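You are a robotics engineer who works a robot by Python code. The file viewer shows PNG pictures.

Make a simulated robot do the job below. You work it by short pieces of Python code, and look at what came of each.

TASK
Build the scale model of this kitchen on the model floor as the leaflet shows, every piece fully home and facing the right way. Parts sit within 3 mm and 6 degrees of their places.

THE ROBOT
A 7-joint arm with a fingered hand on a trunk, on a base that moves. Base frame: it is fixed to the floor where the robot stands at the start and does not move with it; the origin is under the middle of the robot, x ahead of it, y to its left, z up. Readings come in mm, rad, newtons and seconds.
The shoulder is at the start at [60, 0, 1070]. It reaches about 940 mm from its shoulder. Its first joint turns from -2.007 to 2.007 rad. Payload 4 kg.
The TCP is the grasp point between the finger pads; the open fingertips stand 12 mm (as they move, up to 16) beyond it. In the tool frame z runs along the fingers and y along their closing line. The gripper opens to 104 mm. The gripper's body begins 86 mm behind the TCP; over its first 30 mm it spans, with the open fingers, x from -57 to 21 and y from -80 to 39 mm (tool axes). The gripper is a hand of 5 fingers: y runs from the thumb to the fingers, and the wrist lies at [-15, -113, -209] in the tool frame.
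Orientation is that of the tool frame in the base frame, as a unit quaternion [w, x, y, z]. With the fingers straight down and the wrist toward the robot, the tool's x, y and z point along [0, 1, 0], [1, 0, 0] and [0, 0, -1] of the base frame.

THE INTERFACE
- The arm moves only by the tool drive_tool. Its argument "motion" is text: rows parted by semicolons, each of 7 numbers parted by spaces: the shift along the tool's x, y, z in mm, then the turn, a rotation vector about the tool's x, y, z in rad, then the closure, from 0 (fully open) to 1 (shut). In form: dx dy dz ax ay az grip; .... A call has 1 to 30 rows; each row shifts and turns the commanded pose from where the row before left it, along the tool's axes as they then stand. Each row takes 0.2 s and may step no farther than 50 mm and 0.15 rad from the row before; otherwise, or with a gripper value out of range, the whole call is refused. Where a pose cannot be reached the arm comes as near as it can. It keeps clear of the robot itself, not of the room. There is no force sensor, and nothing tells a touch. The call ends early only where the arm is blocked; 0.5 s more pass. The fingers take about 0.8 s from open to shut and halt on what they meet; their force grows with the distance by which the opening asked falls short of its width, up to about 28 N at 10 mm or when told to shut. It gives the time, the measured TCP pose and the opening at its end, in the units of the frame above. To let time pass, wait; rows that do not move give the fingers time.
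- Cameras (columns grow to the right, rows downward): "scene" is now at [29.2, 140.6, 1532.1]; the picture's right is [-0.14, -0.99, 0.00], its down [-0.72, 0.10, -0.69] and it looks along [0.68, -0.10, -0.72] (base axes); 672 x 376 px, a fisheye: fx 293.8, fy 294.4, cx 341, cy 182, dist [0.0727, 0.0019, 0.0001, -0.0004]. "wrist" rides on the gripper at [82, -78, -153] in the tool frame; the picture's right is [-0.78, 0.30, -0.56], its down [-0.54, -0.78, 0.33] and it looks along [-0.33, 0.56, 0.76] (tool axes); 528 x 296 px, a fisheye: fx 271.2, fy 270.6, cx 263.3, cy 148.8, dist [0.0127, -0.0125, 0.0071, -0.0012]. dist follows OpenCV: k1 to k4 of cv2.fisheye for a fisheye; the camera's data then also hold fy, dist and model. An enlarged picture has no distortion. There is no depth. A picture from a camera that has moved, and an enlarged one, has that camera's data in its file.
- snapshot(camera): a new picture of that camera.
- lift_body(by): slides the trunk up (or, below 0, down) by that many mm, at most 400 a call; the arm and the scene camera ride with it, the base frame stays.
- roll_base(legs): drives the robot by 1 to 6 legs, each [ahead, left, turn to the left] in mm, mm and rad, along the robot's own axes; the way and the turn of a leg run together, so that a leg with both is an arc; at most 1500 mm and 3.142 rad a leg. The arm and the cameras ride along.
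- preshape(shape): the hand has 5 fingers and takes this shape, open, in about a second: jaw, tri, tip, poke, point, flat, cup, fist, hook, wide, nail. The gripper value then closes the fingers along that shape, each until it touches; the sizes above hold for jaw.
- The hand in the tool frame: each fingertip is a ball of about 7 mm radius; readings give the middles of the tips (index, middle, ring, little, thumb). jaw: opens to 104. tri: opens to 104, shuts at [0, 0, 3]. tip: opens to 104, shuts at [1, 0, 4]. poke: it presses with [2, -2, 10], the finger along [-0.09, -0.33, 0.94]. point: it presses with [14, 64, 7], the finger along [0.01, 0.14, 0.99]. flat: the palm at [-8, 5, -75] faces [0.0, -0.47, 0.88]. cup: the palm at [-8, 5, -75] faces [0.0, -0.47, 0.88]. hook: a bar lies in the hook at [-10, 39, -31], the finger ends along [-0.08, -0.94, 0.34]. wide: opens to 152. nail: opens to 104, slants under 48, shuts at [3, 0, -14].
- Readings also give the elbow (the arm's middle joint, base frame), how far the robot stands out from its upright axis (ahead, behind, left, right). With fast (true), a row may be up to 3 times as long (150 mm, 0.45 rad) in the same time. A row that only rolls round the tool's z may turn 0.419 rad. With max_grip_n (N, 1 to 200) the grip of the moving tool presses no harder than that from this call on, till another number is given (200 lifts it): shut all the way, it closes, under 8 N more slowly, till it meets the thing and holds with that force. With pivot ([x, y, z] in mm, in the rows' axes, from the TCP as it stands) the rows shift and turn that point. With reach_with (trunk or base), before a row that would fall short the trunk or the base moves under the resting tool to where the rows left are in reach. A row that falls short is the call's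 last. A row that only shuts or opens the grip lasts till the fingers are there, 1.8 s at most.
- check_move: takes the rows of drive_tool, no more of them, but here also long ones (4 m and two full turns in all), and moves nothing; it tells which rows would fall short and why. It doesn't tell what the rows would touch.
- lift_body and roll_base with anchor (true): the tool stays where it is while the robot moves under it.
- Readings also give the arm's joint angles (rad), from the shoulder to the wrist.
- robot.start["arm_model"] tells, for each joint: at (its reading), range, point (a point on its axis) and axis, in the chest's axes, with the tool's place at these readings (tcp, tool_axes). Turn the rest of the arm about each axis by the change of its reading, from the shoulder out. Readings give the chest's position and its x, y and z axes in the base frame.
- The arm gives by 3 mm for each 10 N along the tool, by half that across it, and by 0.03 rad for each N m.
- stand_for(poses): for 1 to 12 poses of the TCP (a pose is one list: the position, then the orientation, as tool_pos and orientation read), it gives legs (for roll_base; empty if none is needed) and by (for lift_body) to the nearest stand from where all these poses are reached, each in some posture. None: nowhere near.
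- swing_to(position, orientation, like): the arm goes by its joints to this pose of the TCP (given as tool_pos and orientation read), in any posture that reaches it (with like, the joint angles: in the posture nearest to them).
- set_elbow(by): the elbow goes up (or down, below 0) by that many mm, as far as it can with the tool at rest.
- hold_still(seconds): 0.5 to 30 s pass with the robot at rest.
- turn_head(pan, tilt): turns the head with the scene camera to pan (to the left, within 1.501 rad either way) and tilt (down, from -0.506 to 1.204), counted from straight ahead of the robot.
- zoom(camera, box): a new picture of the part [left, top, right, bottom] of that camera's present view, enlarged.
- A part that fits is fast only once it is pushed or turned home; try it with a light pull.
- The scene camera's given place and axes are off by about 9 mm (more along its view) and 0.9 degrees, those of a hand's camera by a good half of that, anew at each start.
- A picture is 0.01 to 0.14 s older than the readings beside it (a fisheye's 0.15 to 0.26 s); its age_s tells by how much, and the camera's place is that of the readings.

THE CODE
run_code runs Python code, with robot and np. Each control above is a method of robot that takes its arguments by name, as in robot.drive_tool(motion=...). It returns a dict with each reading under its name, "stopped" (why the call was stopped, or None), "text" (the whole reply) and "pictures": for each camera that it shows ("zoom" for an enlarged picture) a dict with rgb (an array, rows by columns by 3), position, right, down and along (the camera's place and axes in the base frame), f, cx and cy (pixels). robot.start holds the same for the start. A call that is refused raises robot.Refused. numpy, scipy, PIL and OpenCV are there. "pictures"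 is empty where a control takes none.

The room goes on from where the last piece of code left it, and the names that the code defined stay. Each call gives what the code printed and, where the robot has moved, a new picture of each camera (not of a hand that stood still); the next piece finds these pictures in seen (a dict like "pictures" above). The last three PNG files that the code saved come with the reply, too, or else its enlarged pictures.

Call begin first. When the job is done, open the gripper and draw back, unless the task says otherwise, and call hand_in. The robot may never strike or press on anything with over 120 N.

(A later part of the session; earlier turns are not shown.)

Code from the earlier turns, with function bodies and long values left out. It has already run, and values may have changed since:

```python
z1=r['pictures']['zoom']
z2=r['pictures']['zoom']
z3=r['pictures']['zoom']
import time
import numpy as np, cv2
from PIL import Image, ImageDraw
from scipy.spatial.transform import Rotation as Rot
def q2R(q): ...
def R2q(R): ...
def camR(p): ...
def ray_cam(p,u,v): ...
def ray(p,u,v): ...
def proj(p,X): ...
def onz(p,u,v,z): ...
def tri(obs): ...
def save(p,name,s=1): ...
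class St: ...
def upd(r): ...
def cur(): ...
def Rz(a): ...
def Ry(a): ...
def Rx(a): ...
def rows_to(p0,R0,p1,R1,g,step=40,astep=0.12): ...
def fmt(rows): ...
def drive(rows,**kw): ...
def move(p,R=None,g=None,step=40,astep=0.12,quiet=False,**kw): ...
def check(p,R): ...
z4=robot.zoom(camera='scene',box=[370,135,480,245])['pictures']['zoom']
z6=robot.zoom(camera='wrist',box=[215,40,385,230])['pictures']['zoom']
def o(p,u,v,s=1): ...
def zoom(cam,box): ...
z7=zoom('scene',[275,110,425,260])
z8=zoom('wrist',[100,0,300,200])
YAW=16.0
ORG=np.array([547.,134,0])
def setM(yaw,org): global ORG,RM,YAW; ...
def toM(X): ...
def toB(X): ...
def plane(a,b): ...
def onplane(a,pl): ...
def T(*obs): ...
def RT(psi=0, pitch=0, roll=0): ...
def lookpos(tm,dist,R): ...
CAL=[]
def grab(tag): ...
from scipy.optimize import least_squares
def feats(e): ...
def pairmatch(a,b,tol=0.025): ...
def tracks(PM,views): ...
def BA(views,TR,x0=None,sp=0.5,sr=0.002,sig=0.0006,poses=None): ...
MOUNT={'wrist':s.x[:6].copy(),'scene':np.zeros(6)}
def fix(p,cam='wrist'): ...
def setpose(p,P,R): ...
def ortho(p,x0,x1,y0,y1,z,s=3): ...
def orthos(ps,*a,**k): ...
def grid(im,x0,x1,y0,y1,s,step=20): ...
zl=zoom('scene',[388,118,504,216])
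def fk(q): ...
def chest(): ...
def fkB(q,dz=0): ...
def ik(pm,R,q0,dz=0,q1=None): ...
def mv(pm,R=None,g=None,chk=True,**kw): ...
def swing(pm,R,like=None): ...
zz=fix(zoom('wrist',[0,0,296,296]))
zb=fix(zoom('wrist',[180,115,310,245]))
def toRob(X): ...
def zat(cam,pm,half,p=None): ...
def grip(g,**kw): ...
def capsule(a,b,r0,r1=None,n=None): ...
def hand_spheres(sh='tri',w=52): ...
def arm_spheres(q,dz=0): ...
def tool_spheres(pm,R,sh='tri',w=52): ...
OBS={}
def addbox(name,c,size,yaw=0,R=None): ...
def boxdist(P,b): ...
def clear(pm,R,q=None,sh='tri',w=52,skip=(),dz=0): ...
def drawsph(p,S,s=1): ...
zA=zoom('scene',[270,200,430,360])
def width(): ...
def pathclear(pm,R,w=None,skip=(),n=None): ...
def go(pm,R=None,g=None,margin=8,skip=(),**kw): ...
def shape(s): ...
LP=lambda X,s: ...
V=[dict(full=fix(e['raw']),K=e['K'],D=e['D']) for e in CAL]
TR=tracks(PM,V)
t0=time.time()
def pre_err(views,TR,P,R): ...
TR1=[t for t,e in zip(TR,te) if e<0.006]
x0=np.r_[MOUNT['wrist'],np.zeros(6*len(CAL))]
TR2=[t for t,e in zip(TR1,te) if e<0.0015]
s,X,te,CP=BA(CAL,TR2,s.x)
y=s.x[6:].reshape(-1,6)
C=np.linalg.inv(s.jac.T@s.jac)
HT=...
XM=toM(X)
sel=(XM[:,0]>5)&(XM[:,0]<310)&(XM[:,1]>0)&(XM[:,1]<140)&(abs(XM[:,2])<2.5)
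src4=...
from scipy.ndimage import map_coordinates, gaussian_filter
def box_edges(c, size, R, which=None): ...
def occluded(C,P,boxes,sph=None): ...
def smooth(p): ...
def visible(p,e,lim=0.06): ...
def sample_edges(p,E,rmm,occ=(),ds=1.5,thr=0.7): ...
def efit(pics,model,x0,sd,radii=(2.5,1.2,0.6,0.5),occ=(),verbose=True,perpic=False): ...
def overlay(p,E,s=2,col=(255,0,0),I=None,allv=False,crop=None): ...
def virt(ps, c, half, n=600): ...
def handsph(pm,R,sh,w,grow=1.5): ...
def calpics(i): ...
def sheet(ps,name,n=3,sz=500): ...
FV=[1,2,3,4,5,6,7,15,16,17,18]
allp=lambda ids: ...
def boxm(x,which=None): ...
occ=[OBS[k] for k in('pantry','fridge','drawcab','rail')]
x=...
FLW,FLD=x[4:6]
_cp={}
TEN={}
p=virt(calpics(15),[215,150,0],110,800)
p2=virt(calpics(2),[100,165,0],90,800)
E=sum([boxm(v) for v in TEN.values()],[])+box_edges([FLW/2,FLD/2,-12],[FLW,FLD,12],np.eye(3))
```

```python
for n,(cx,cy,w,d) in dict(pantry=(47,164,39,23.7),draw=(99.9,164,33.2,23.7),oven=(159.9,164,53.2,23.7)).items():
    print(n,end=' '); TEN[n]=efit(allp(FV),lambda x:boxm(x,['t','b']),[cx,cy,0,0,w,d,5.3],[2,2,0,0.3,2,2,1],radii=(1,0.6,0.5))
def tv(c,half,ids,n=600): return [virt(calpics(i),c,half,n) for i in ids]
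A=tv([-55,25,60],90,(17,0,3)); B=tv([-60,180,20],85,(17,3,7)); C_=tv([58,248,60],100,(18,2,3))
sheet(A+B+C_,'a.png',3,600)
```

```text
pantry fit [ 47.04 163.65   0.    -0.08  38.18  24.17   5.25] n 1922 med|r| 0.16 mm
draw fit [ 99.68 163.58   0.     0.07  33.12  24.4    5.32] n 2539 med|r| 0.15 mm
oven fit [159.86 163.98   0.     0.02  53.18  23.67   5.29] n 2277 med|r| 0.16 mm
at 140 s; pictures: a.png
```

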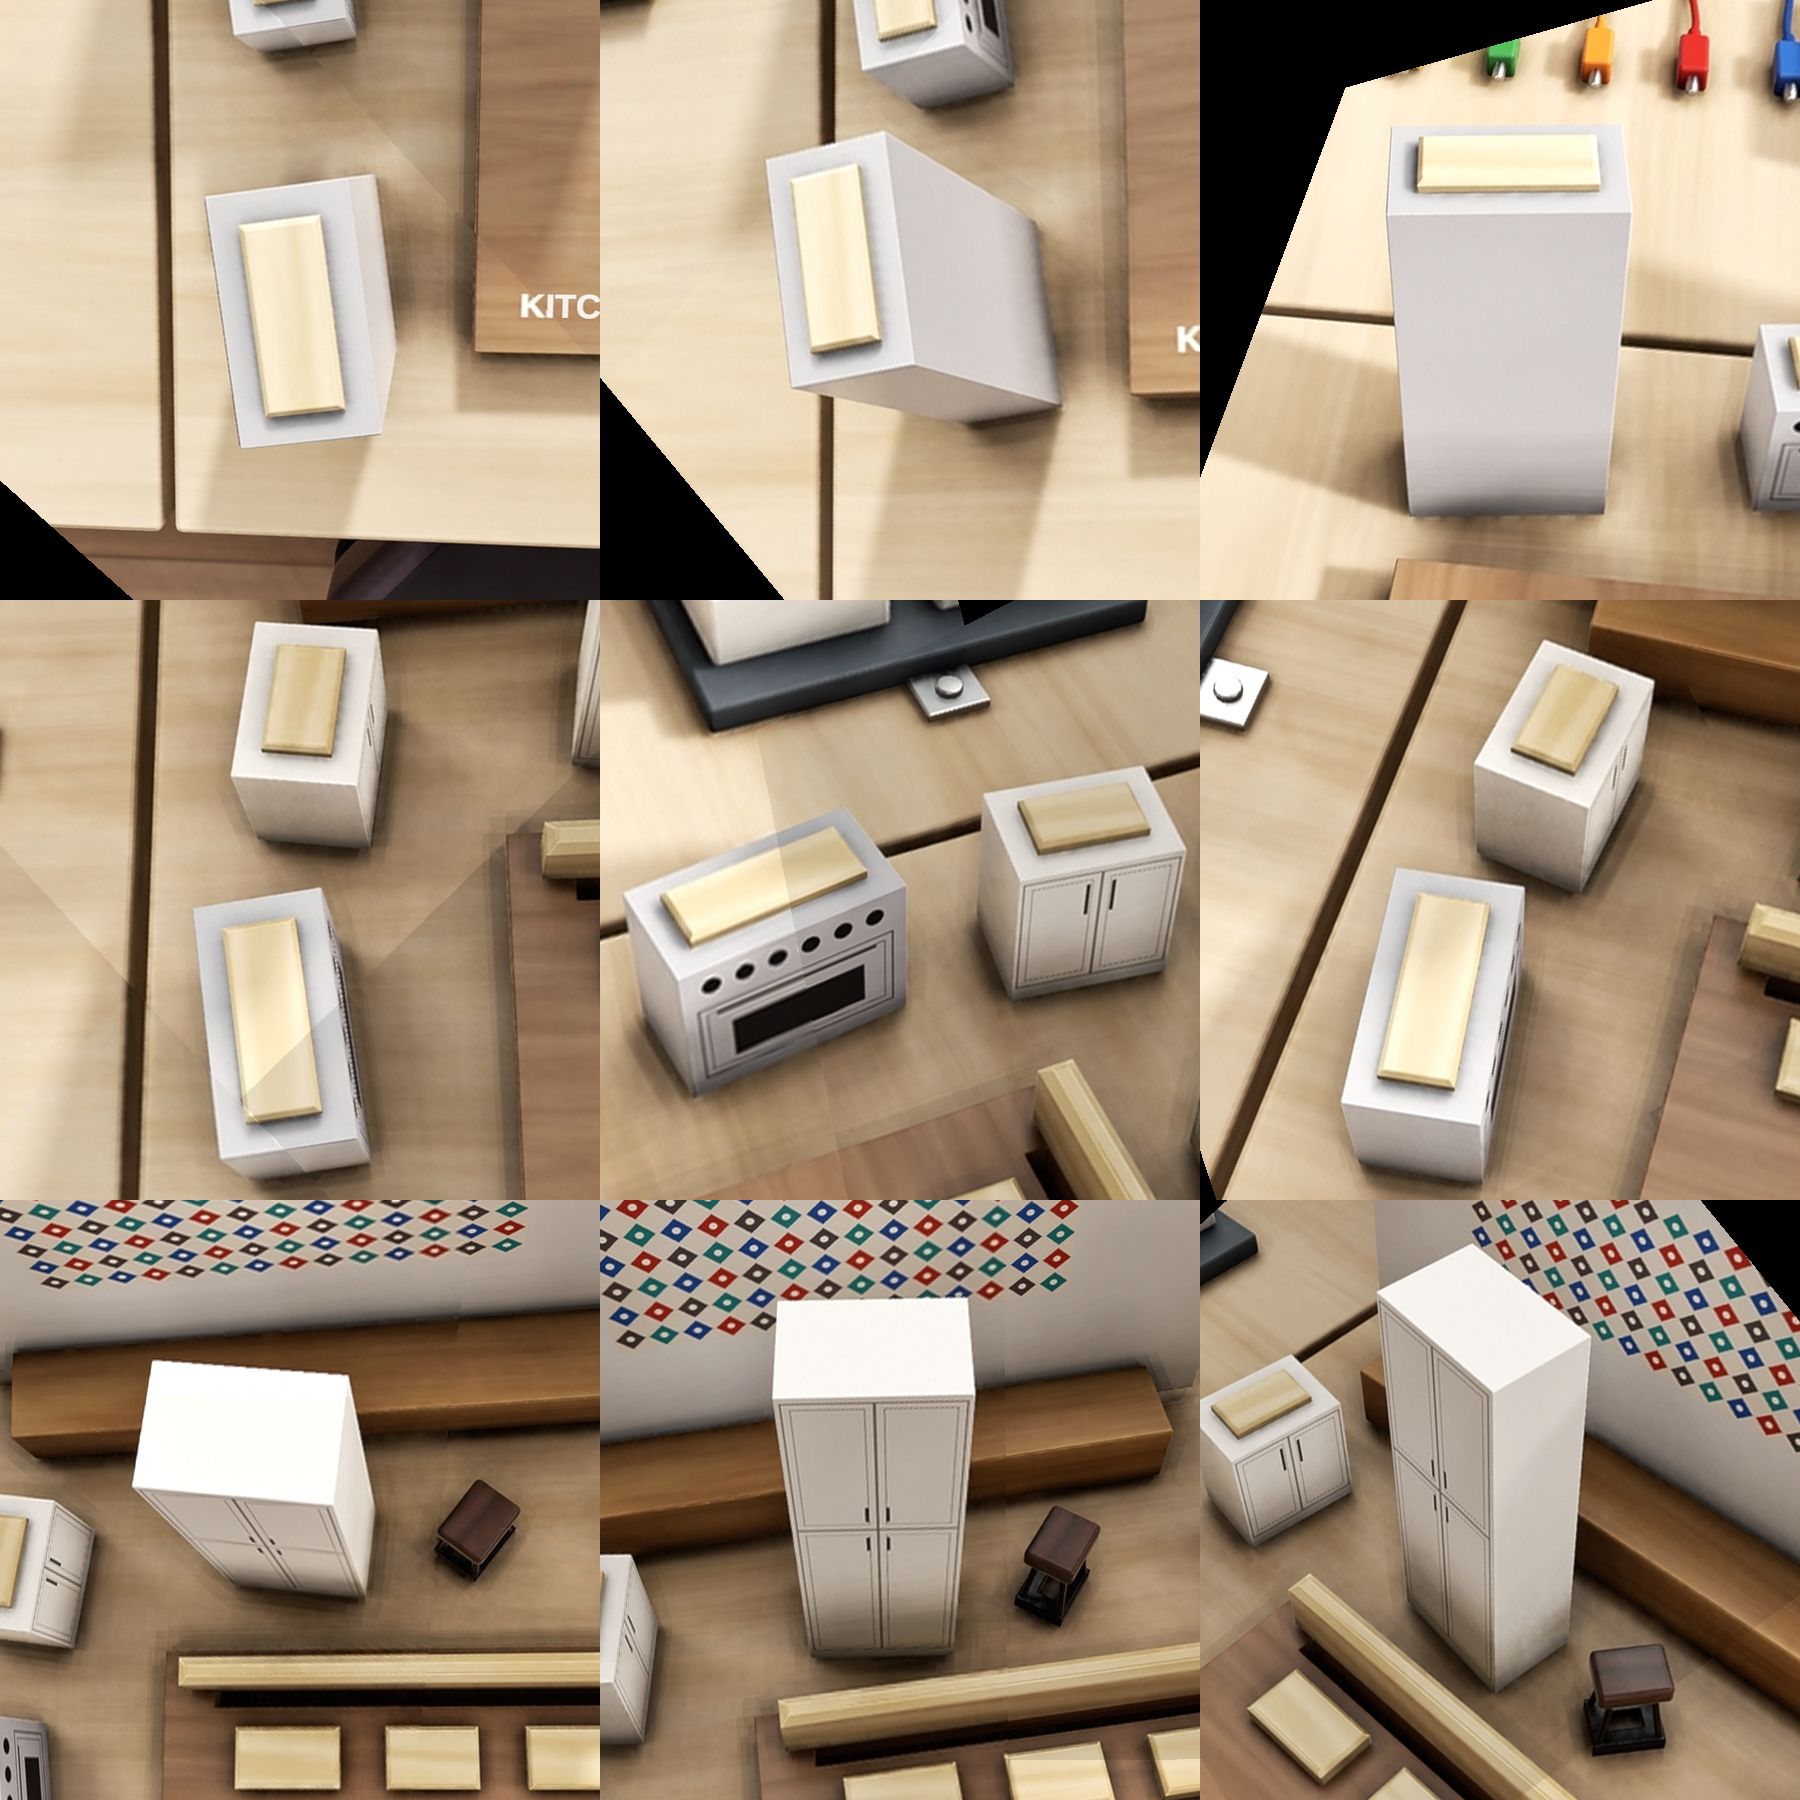

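```python
def box_from_top(FL,FR,BR,BL,zb):
    c=(FL+FR+BR+BL)/4; ex=(FR-FL+BR-BL)/2; ey=(BL-FL+BR-FR)/2
    return np.array([c[0],c[1],zb,np.degrees(np.arctan2(ex[1],ex[0])),np.linalg.norm(ex[:2]),np.linalg.norm(ey[:2]),c[2]-zb])
def sh(ps,k,u,v,n=3,sz=600): return (ps[k],u-sz*(k%n),v-sz*(k//n))
ps=A+B+C_
def TT(*l): 
    X,e=T(*[sh(ps,*a) for a in l]); return X
P={}
P['fridge']=box_from_top(TT((0,205,196),(1,766,159),(2,1621,126)),TT((0,241,447),(1,792,388),(2,1392,127)),TT((0,381,435),(1,914,366),(2,1388,213)),TT((0,349,178),(1,886,131),(2,1631,212)),-12)
P['oven']=box_from_top(TT((3,358,1140),(4,679,979),(5,1483,1122)),TT((3,322,888),(4,906,886),(5,1524,886)),TT((3,194,909),(4,845,808),(5,1395,870)),TT((3,218,1158),(4,624,891),(5,1341,1104)),-12)
P['door']=box_from_top(TT((3,362,786),(4,1019,882),(5,1589,808)),TT((3,378,629),(4,1186,850),(5,1653,680)),TT((3,255,623),(4,1144,767),(5,1545,641)),TT((3,231,776),(4,983,794),(5,1475,763)),-12)
P['pantry']=box_from_top(TT((6,133,1486),(7,773,1399),(8,1378,1295)),TT((6,332,1505),(7,975,1395),(8,1493,1392)),TT((6,348,1375),(7,968,1299),(8,1591,1335)),TT((6,152,1360),(7,778,1302),(8,1473,1244)),-12)
for k,ids in dict(fridge=(17,0,3),oven=(17,3,7,1,0),door=(17,3,7,1,0,18),pantry=(18,2,3,1,5,6)).items():
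    print(k,P[k]); P[k]=efit(allp(ids),boxm,P[k],[2,2,1,2,2,2,2],radii=(1,0.6,0.5))
A=tv([228,255,20],70,(15,6,2)); B=tv([440,30,20],120,(12,13,14)); C_=tv([450,160,-5],130,(12,13,14))
sheet(A+B+C_,'a.png',3,600)
```

```text
fridge [-49.88  27.85 -12.   -82.47  63.86  35.89 128.5 ]
fit [-49.8   27.81  -9.84 -82.05  64.28  35.66 126.51] n 958 med|r| 0.15 mm
oven [-65.71 142.6  -12.    97.63  68.57  36.29  45.63]
fit [-65.86 142.54 -10.56  97.49  69.04  35.95  44.21] n 1627 med|r| 0.19 mm
door [-56.69 234.97 -12.    82.99  49.23  36.26  45.52]
fit [-57.1  235.09 -11.57  82.14  49.23  36.01  44.95] n 1745 med|r| 0.19 mm
pantry [ 50.68 248.45 -12.    -7.47  54.07  35.63 148.2 ]
fit [ 50.58 248.16 -10.5   -7.11  54.21  35.97 147.28] n 2528 med|r| 0.14 mm
at 140 s; pictures: a.png
```

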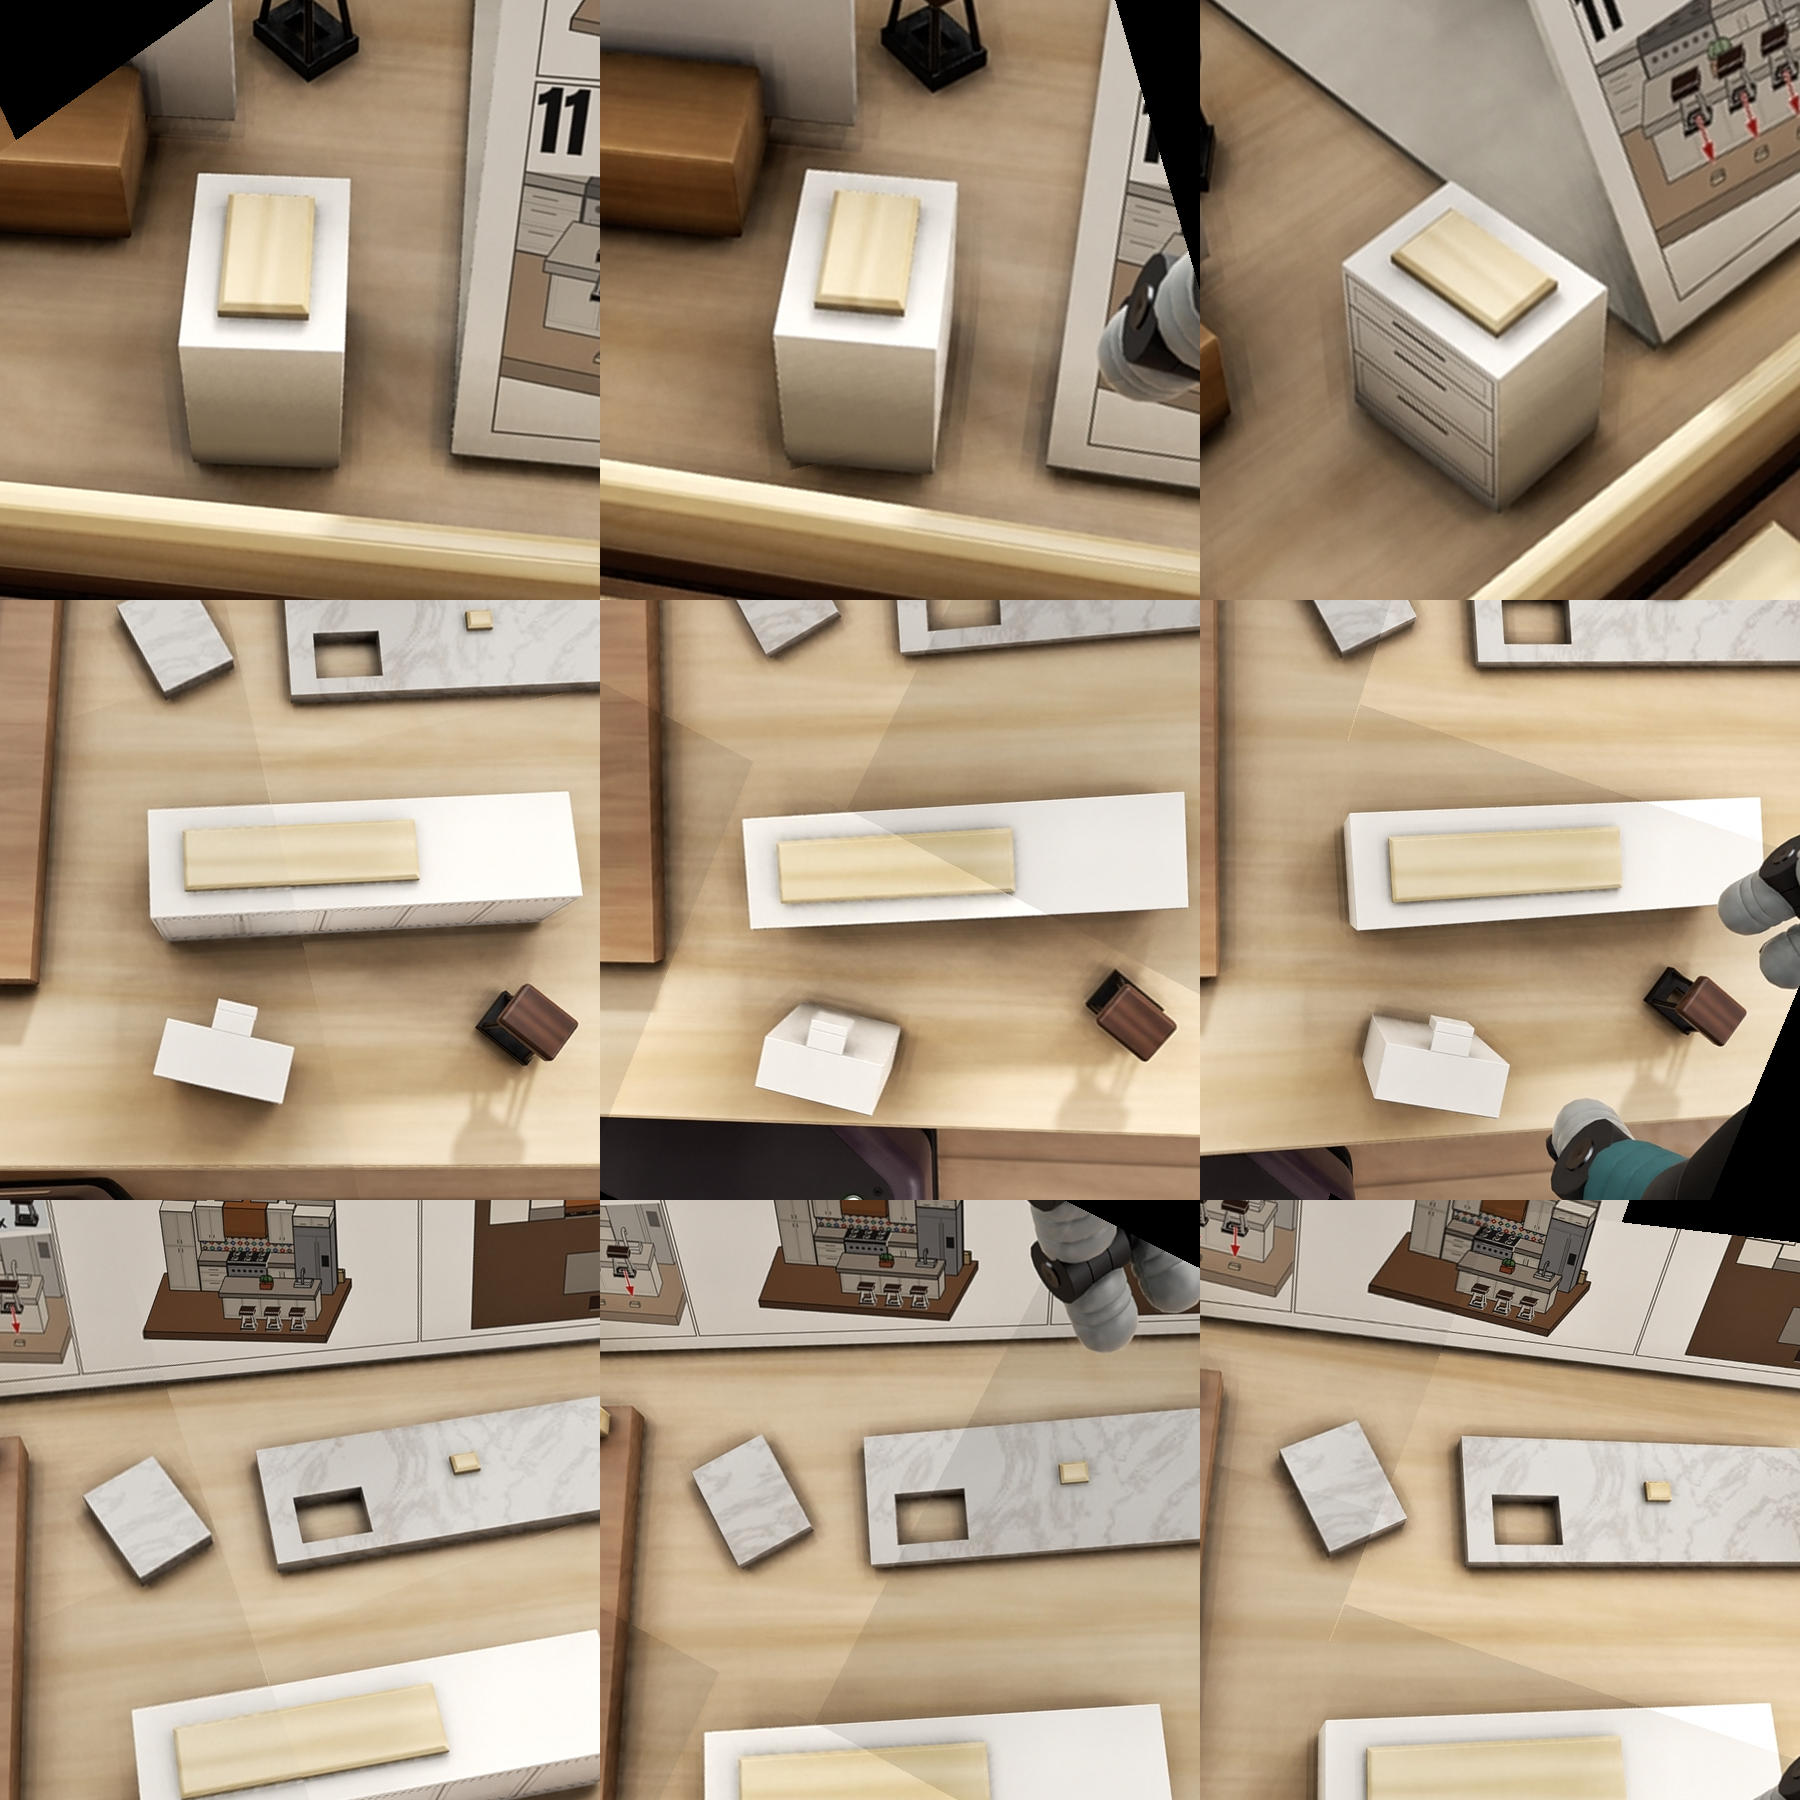

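```python
ps=A+B+C_
P['draw']=box_from_top(TT((0,197,174),(1,805,170),(2,1342,265)),TT((0,179,346),(1,773,335),(2,1498,379)),TT((0,345,352),(1,936,349),(2,1607,287)),TT((0,350,179),(1,958,182),(2,1451,181)),-11)
P['island']=box_from_top(TT((3,151,918),(4,751,928),(5,1358,929)),TT((3,582,895),(4,1188,906)),TT((3,569,792),(4,1184,792),(5,1760,798)),TT((3,148,810),(4,743,819),(5,1351,813)),-11)
P['upA']=box_from_top(TT((3,153,1074),(4,756,1086),(5,1375,1098)),TT((3,282,1104),(4,873,1115),(5,1499,1118)),TT((3,294,1047),(4,886,1065),(5,1509,1065)),TT((3,167,1018),(4,769,1036),(5,1385,1045)),-11)
P['ctA']=box_from_top(TT((6,83,1497),(7,693,1471),(8,1282,1449)),TT((6,140,1577),(7,742,1564),(8,1332,1551)),TT((6,212,1537),(7,813,1526),(8,1406,1517)),TT((6,154,1457),(7,764,1435),(8,1359,1420)),-11)
for k,ids in dict(draw=(15,6,2,18,1,4),island=(12,13,14),upA=(12,13,14),ctA=(12,13,14,15)).items():
    print(k,P[k]); P[k]=efit(allp(ids),boxm,P[k],[2,2,2,2,2,2,2],radii=(1,0.6,0.5))
print(TT((6,276,1563),(7,871,1563),(8,1469,1561)),TT((6,257,1451),(7,865,1438),(8,1462,1437)))
XM=toM(X); sel=(abs(XM[:,2]+11)<4); print(np.round(XM[sel],1).tolist())
A=tv([510,175,-5],110,(12,13,14)); B=tv([163,-22,0],25,(15,16,4)); C_=tv([120,250,10],30,(3,2,16))
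sheet(A+B+C_,'a.png',3,600)
```

```text
draw [220.69 255.77 -11.   -86.2   48.72  36.08  44.64]
fit [220.67 255.9  -11.6  -86.3   49.07  36.05  45.3 ] n 1479 med|r| 0.08 mm
island [465.05  45.72 -11.     3.46 166.66  42.37  45.35]
fit [464.73  45.75  -9.21   3.43 166.98  43.    43.85] n 764 med|r| 0.05 mm
upA [412.58 -34.57 -11.   -12.5   45.98  19.47  59.56]
fit [412.25 -34.28  -8.83 -12.66  45.91  19.95  58.17] n 625 med|r| 0.11 mm
ctA [383.87 163.41 -11.   -61.08  48.11  35.58  -0.22]
fit [383.2  162.79  -9.12 -61.26  48.92  35.81  -0.04] n 762 med|r| 0.05 mm
[437.27 132.69  -8.58] [434.14 190.05 -10.08]
[[357.6, 175.2, -9.3], [-181.9, 237.4, -11.4], [-168.6, 237.1, -12.7], [363.8, 171.9, -8.8], [440.9, 157.9, -9.2], [378.0, 158.5, -9.2], [386.6, 161.0, -8.5], [395.9, 143.1, -8.3], [-216.2, 163.7, -8.8], [-167.8, 237.1, -13.2], [-173.5, 251.8, -14.2], [-38.8, 210.5, -13.4], [-15.5, 27.2, -14.8], [365.2, 179.9, -9.2], [369.8, 155.7, -8.9], [364.7, 164.5, -8.8], [377.0, 156.0, -8.8], [388.1, 147.8, -9.2], [381.4, 144.6, -9.1], [437.5, 174.8, -8.9], [450.0, 180.4, -9.1], [452.9, 183.1, -8.9], [452.9, 183.0, -9.0], [459.4, 188.5, -9.0], [461.9, 190.4, -9.0], [479.5, 151.1, -8.9], [491.4, 156.2, -9.1], [495.3, 166.4, -8.9], [491.1, 154.0, -8.7], [492.8, 157.8, -8.8], [502.6, 168.2, -8.7], [507.0, 169.2, -8.7], [519.1, 172.3, -7.8], [526.6, 163.9, -9.0], [537.5, 181.0, -8.7], [537.5, 181.0, -8.7], [542.3, 188.7, -8.7], [549.0, 186.6, -8.7], [547.6, 177.1, -9.0], [539.3, 147.1, -8.7], [539.3, 147.1, -8.7], [554.2, 168.6, -8.3], [565.4, 186.3, -8.8], [570.4, 189.8, -8.6], [561.6, 171.4, -8.8], [565.6, 175.4, -8.7], [573.7, 187.4, -9.0], [559.6, 146.1, -8.9], [568.0, 142.1, -8.7], [581.1, 159.8, -8.5], [589.2, 163.4, -9.7], [589.6, 160.9, -8.6], [589.6, 160.9, -8.6], [377.6,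 158.3, -9.0], [434.5, 189.7, -9.8], [436.3, 186.3, -9.3], [445.0, 189.2, -9.8], [448.9, 164.6, -9.2], [454.1, 175.1, -9.0], [468.0, 186.0, -8.9], [492.8, 157.8, -8.7], [509.1, 178.3, -9.0], [530.7, 153.2, -8.6], [550.3, 169.5, -8.7], [585.4, 164.4, -8.6], [585.4, 164.4, -8.6], [383.7, 142.3, -8.9], [385.3, 145.4, -9.0], [389.2, 159.8, -8.8], [390.8, 171.2, -9.0], [389.5, 146.1, -9.0], [395.3, 163.6, -9.0], [396.0, 150.0, -9.1], [400.9, 151.6, -9.0], [445.1, 154.7, -9.0], [445.8, 184.0, -9.0], [444.1, 176.6, -8.8], [446.3, 177.3, -8.8], [497.8, 174.0, -9.0], [504.6, 192.5, -8.6], [505.8, 181.2, -8.9], [517.6, 188.3, -8.7], [506.7, 153.5, -8.8], [526.5, 189.8, -8.8], [512.6, 156.2, -8.8], [516.2, 156.8, -8.7], [528.9, 185.3, -8.9], [524.8, 158.2, -8.7], [522.1, 151.2, -8.8], [528.1, 158.1, -8.6], [540.7, 185.4, -8.5], [543.7, 172.6, -8.8], [546.1, 166.7, -8.8], [540.7, 153.7, -8.8], [544.2, 158.5, -8.3], [547.9, 160.0, -8.8], [547.9, 160.0, -8.8], [553.7, 163.0, -8.5], [556.9, 167.6, -9.0], [561.6, 171.4, -8.7], [565.0, 177.5, -8.7], [567.7, 159.3, -8.7], [498.7, 192.4, -9.0], [504.4, 165.8, -8.8], [493.4, 164.1, -9.2], [589.5, 189.0, -9.0], [587.9, 166.0, -9.0], [496.8, 179.7, -8.9], [504.2, 173.6, -8.9], [536.6, 179.0, -8.9], [538.8, 175.1, -7.7], [542.3, 179.3, -8.6], [540.5, 153.5, -8.4], [546.1, 166.7, -8.7], [561.9, 180.5, -8.8], [565.4, 143.4, -8.7], [594.0, 190.1, -8.8], [590.0, 173.3, -9.7], [591.8, 171.9, -8.3], [594.7, 167.9, -9.0], [603.0, 193.1, -11.6], [604.8, 176.8, -8.7], [549.0, 186.5, -8.5], [408.6, 150.8, -10.0], [439.4, 135.1, -9.8], [451.1, 160.7, -10.1], [455.3, 165.0, -8.9], [474.9, 163.0, -13.2], [522.3, 163.7, -9.2], [530.7, 153.2, -8.6], [546.1, 166.7, -8.8], [590.6, 167.5, -8.7], [596.5, 161.9, -8.6], [597.9, 155.5, -8.8], [597.9, 164.7, -8.8],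 [377.8, 144.7, -8.9], [377.7, 144.6, -8.7]]
at 140 s; pictures: a.png
```

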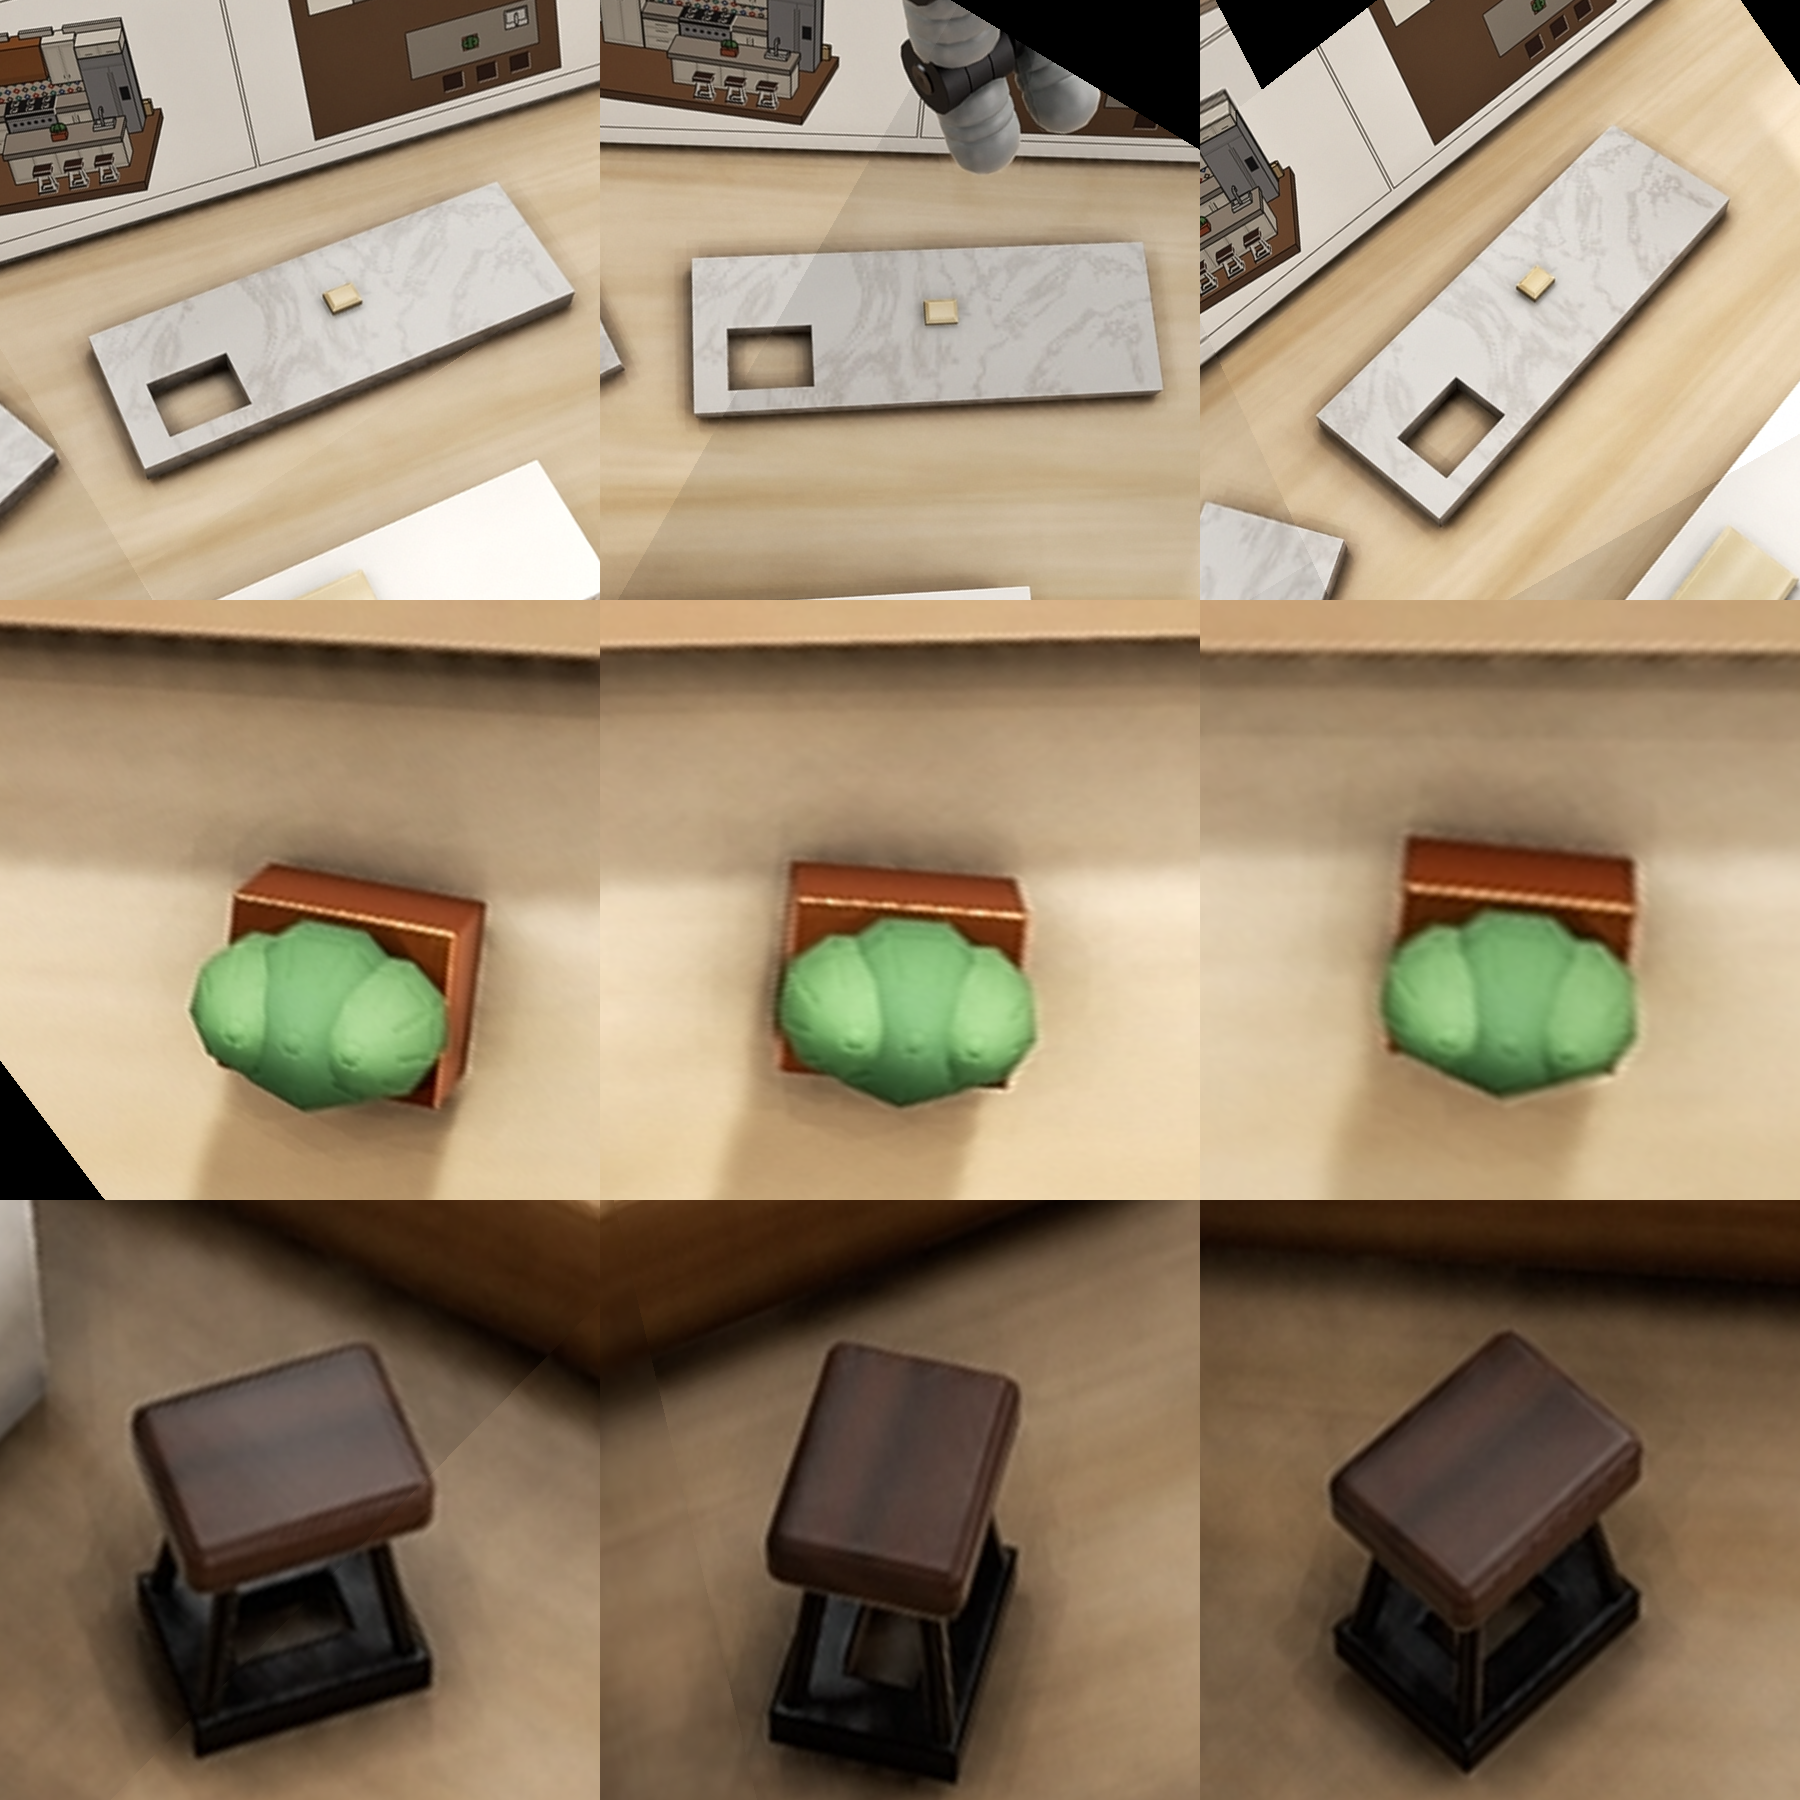

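```python
ps=A+B+C_
P['itop']=box_from_top(TT((0,146,470),(1,695,413),(2,1440,519)),TT((0,573,293),(1,1162,389),(2,1728,200)),TT((0,497,182),(1,1143,243),(2,1613,127)),TT((0,90,337),(1,692,259),(2,1317,415)),-16)
VIEWS=dict(fridge=(17,0,3),oven=(17,3,7,1,0),door=(17,3,7,1,0,18),pantry=(18,2,3,1,5,6),draw=(15,6,2,18,1,4),island=(12,13,14),upA=(12,13,14),ctA=(12,13,14,15),itop=(12,13,14))
for k,ids in VIEWS.items():
    top=P[k][2]+P[k][6]; P[k][2]=-16; P[k][6]=top+16
    x=efit(allp(ids),lambda x:boxm(np.r_[x[:6],x[6]-x[2]]),np.r_[P[k][:6],top],[2,2,2,2,2,2,2],radii=(0.8,0.6,0.5),verbose=False); P[k]=np.r_[x[:6],x[6]-x[2]]; print(k,P[k],'top',round(x[6],2))
Es={k:boxm(v) for k,v in P.items()}
sheet([overlay(virt(calpics(i),P[k][:3]+[0,0,P[k][6]/2],hf,600),Es[k],1) for k,i,hf in (('draw',2,45),('oven',3,50),('fridge',3,80),('ctA',12,35),('island',12,100),('pantry',3,90))],'a.png',3,600)
```

```text
fridge [-49.81  27.81 -10.12 -82.06  64.27  35.66 126.77] top 116.65
oven [-65.85 142.57 -17.34  97.47  68.96  35.99  50.99] top 33.65
door [-57.09 235.11 -17.97  82.13  49.18  36.07  51.33] top 33.36
pantry [ 50.56 248.18 -18.07  -7.09  54.19  35.99 154.84] top 136.76
draw [220.67 255.92 -17.78 -86.29  49.05  36.05  51.46] top 33.68
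island [464.73  45.75 -17.63   3.43 166.98  43.    52.26] top 34.63
upA [412.25 -34.29 -15.57 -12.65  45.93  19.94  64.89] top 49.32
ctA [383.2  162.82  -9.33 -61.27  48.93  35.81   0.13] top -9.21
itop [520.59 167.08 -16.59   3.84 171.15  57.96   7.58] top -9.01
at 140 s; pictures: a.png
```

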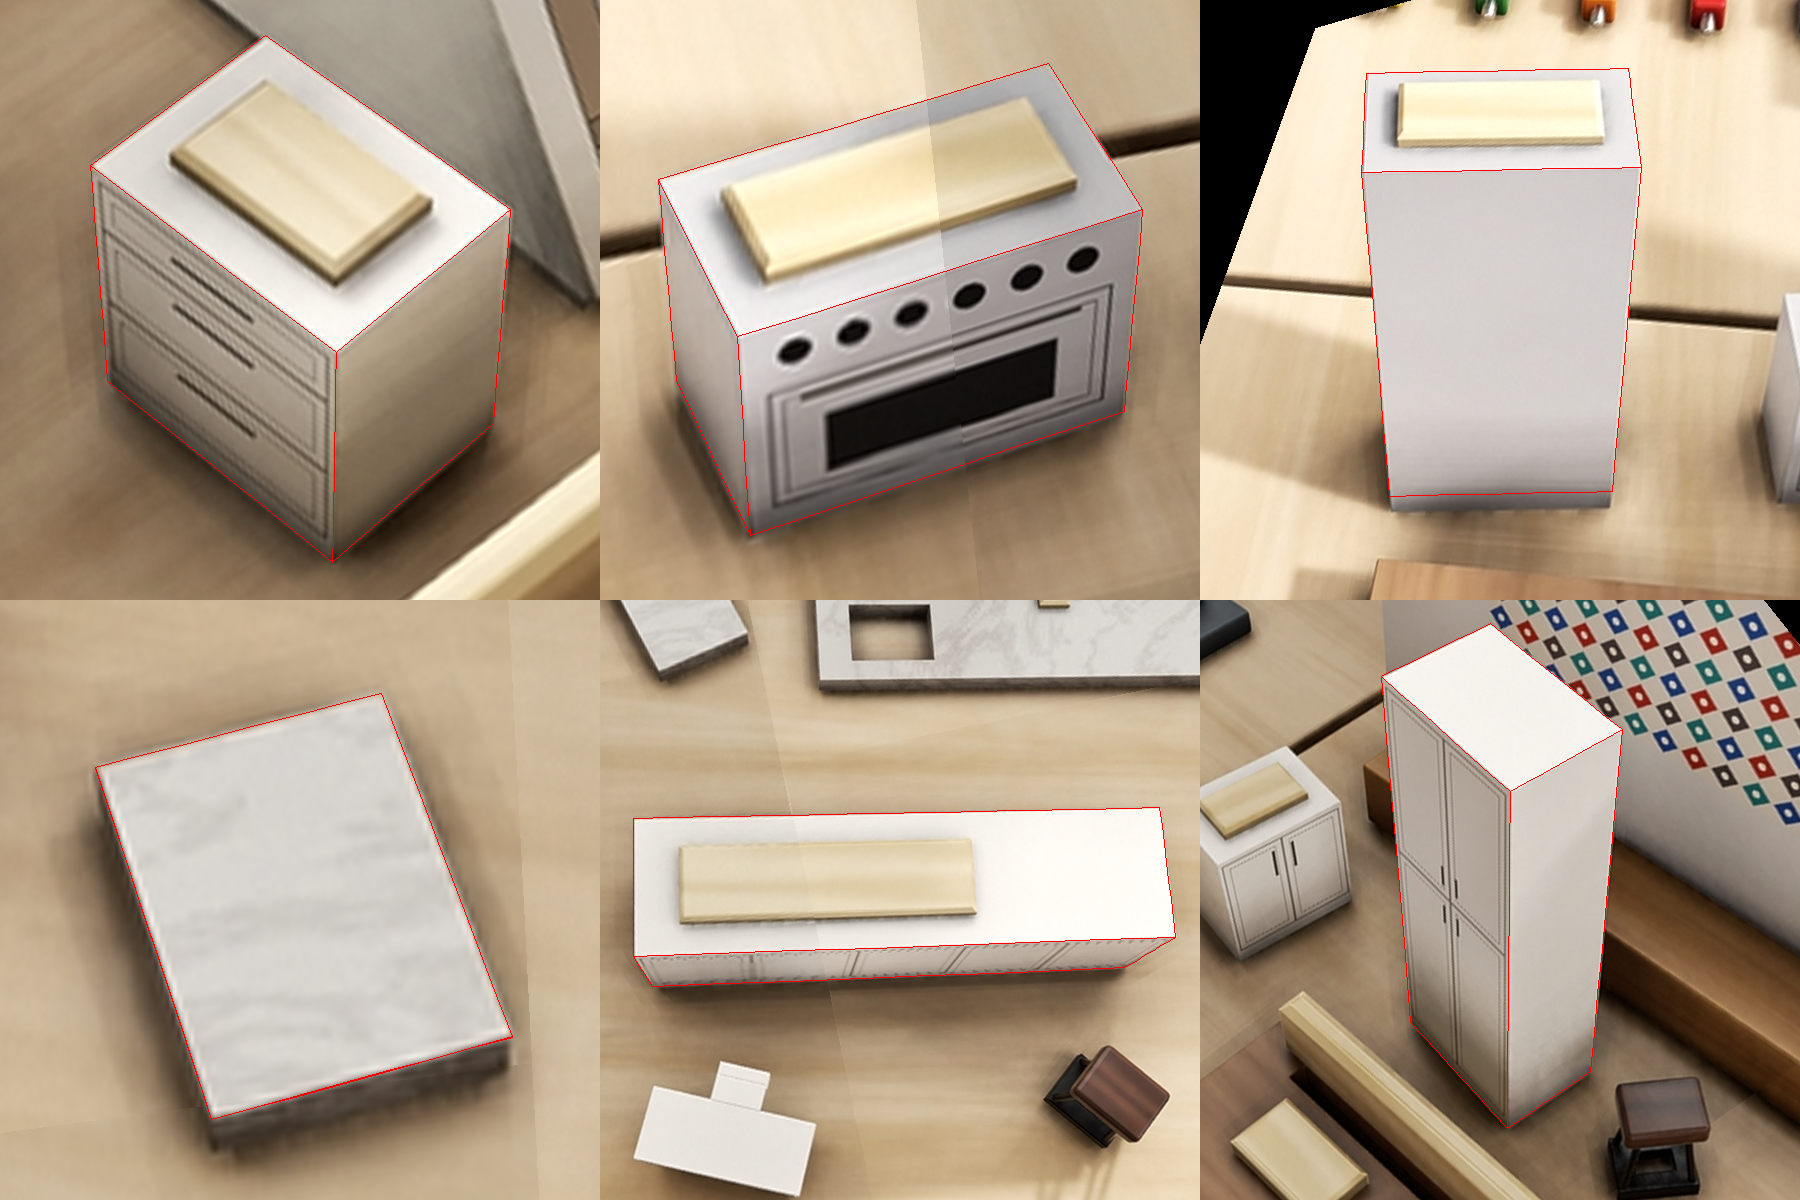

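```python
ZT=-18.0
SZ=dict(fridge=(64.2,36,134.7),oven=(69.1,36,51.7),door=(49.2,36,51.7),draw=(49.2,36,51.7),pantry=(54.2,36,154.8),island=(167,43,52),upA=(46,20,67),ctA=(49.1,36,8.6),itop=(171.2,58,8.7))
for k in P: P[k]=np.r_[P[k][:2],ZT,P[k][3],SZ[k]]
for k in ('doorcab','drawcab','upcabR'): OBS.pop(k,None)
def setpart(k,x=None,extra=0):
    if x is not None: P[k]=np.array(x,float)
    x=P[k]; ex=4.5 if k in('fridge','oven','door','draw','island') else 0
    addbox(k,x[:3]+[0,0,(x[6]+ex)/2],x[4:7]+[0,0,ex],x[3])
for k in P: setpart(k)
addbox('table',[270,235,ZT-15],[2400,612,30]); addbox('floor',[165,100,-9],[330,200,18])
def corner(k,sx,sy,z=1): x=P[k]; return x[:3]+Rz(x[3])@np.array([sx*x[4]/2,sy*x[5]/2,z*x[6]])
obs=[(o(zA,358,960,2),[0,0,0]),(o(zA,1210,817,2),[330,0,0]),(o(zA,318,487,2),[0,200,0]),(o(zA,343,219,2),corner('pantry',-1,-1)),(o(zA,475,153,2),corner('pantry',1,1)),(o(zA,118,672,2),corner('fridge',-1,-1)),(o(zA,250,817,2),corner('fridge',1,1)),(o(zA,1287,605,2),corner('island',-1,1)),(o(zA,808,237,2),corner('draw',-1,1)),
     (o(z4,730,426,1.5),corner('island',1,-1)),(o(z4,575,231,1.5),corner('itop',1,1)),(o(z4,322,674,1.5),[330,0,0]),(o(z2,296,567),[0,0,0]),(o(z2,210,214),corner('pantry',-1,1))]
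def rs(m):
    MOUNT['scene']=m; return np.concatenate([(proj(fix(a[0],'scene'),toB(X_))[0]-a[1:]) for a,X_ in obs]+[m[:3]/10,m[3:]/0.02])
s_=least_squares(rs,np.zeros(6),x_scale=[1,1,1,.002,.002,.002]); print(rs(s_.x).round(1)); print(s_.x[:3],np.degrees(s_.x[3:]))
def floor_edges():
    E=box_edges([165,100,-18],[330,200,18],np.eye(3),['tF','tL','tR'])
    for k,v in TEN.items(): E+=boxm(v,['t'])
    return E
for k,cx in dict(pantry=47.3,draw=99.8,oven=159.9,door=220,fridge=277.6).items(): TEN[k][[0,1,3,5]]=[cx,164,0,23.65]
overlay(fix(zA,'scene'),floor_edges()+sum([boxm(v) for v in P.values()],[]),1.5).save('a.png')
```

```text
[-0.7 -1.2  0.  -0.4  0.4  3.5 -0.2  0.9 -0.  -0.  -1.1  0.9  1.4 -0.4 -1.1  0.6 -0.6 -0.4  1.   0.6 -0.8  0.1  1.3 -1.4 -0.6 -2.6  0.3  0.6 -0.8 -0.4  0.2
  0.7  0.3 -0.5]
[-8.18 -4.2   2.08] [ 0.81  0.39 -0.61]
at 140 s; pictures: a.png
```

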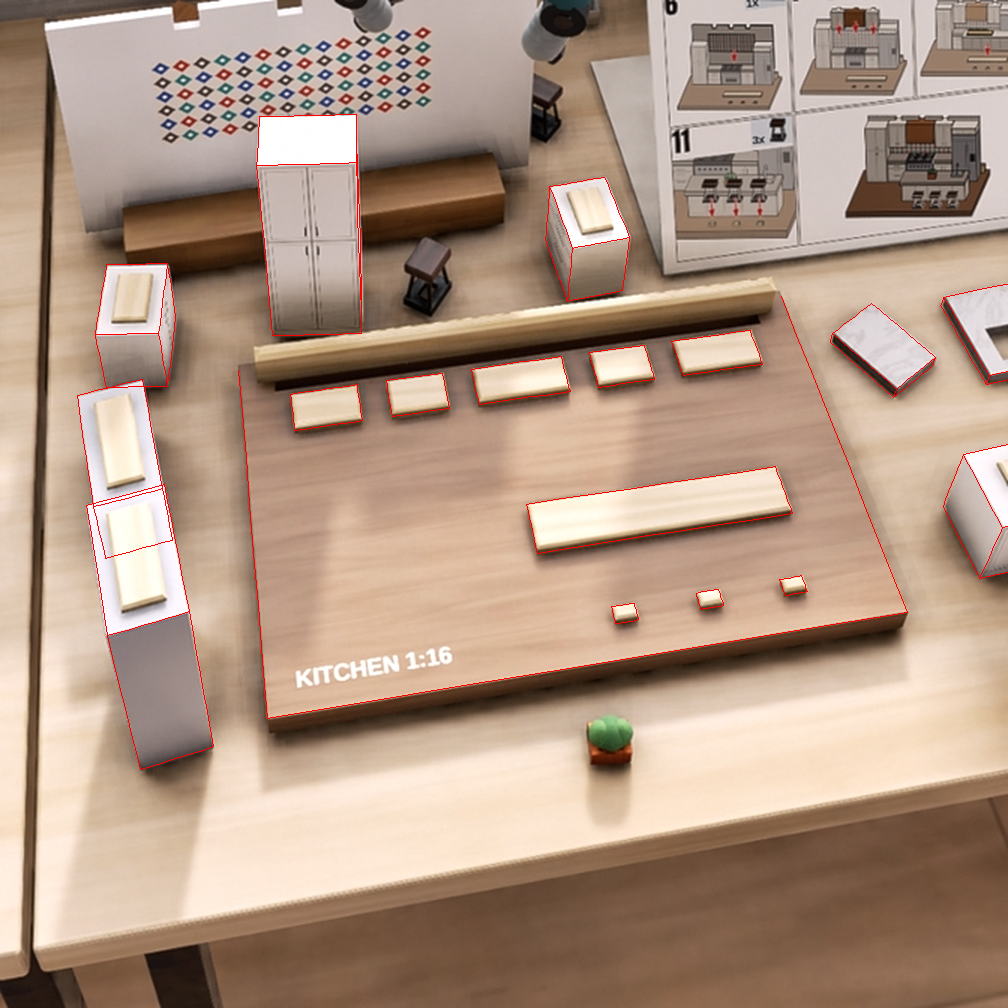

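```python
zlf=fix(zl,'scene'); z1f=fix(z1,'scene'); z7f=fix(z7,'scene'); z2f=fix(z2,'scene'); zAf=fix(zA,'scene')
z8f=setpose(z8,CP[0][0],CP[1][0]); z6f=fix(z6); z3f=fix(z3); zbf=setpose(zb,CP[0][9],CP[1][9]); zzf=setpose(zz,CP[0][9],CP[1][9])
print('leaf TL',T(o(zlf,41,297,2),o(z1f,49,200),o(z3f,195,31),o(zbf,917,515,2)))
print('leaf BL',T(o(zlf,42,1189,2),o(z1f,125,632),o(z8f,531,657,1.5)))
lf=XM[(XM[:,0]>262)&(XM[:,0]<620)&(XM[:,1]>235)&(XM[:,1]<400)&(XM[:,2]>0)]
co=np.linalg.lstsq(np.c_[lf[:,0],lf[:,2],np.ones(len(lf))],lf[:,1],rcond=None)[0]; print(co,len(lf))
n=np.array([-co[0],1,-co[1]]); pl=(toB([0,co[2],0]),RM@n/np.linalg.norm(n))
for uv in [(41,297),(1300,224),(42,1189),(1205,1089)]: print(toM(onplane(o(zlf,*uv,2),pl)))
print('wall TL',T(o(z7f,65,386,1.5),o(z8f,162,7,1.5),o(z2f,53,180),o(z6f,303,62,1.5)))
print('wall TR',T(o(z7f,646,335,1.5),o(z8f,633,374,1.5),o(z2f,367,99),o(zzf,872,735,2)))
print('wall BL',T(o(z7f,108,624,1.5),o(z8f,132,245,1.5),o(z6f,160,221,1.5)))
pl=plane(o(zzf,0,430,2),o(zzf,1056,438,2))
for uv in [(0,137),(500,110),(1008,83)]: print('sill bottom',toM(onplane(o(z7f,*uv,1.5),pl)))
pl=plane(o(zzf,0,380,2),o(zzf,1056,416,2))
for uv in [(0,93),(500,65),(1008,38)]: print('sill top',toM(onplane(o(z7f,*uv,1.5),pl)))
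print('table back',[toM(onz(*o(zzf,*uv,2),ORG[2]+ZT)) for uv in [(145,562),(900,503)]])
W0_=virt(calpics(15),[315,190,5],30,600); W1_=virt(calpics(6),[315,190,5],30,600); W2_=virt(calpics(2),[15,190,5],30,600); W3_=virt(calpics(3),[15,190,5],30,600); W4_=virt(calpics(18),[15,190,5],30,600);W5_=virt(calpics(14),[315,190,5],30,600)
ps=[W0_,W1_,W5_,W2_,W3_,W4_]; sheet(ps,'a.png',3,600)
```

```text
leaf TL (array([265.58, 388.9 , 246.76]), array([1.2 , 0.7 , 2.46, 1.16]))
leaf BL (array([267.8 , 237.34, -13.07]), array([0.73, 0.84, 1.31]))
[  0.     0.58 243.41] 334
[265.6  388.48 248.48]
[687.4  389.76 249.15]
[266.9  236.64 -12.6 ]
[688.86 238.15 -11.54]
wall TL (array([-89.81, 330.87, 164.57]), array([1.05, 1.45, 1.26, 2.29]))
wall TR (array([199.89, 339.91, 164.51]), array([1.31, 0.83, 1.25, 0.46]))
wall BL (array([-88.07, 325.18,  -6.94]), array([1.08, 0.69, 1.25]))
sill bottom [-126.61  516.6   183.09]
sill bottom [149.74 518.52 181.72]
sill bottom [445.2  520.82 179.79]
sill top [-122.44  517.25  210.84]
sill top [149.18 521.43 209.32]
sill top [441.09 526.87 206.09]
table back [array([-110.6 ,  542.45,  -18.  ]), array([377.51, 543.89, -18.  ])]
at 140 s; pictures: a.png
```

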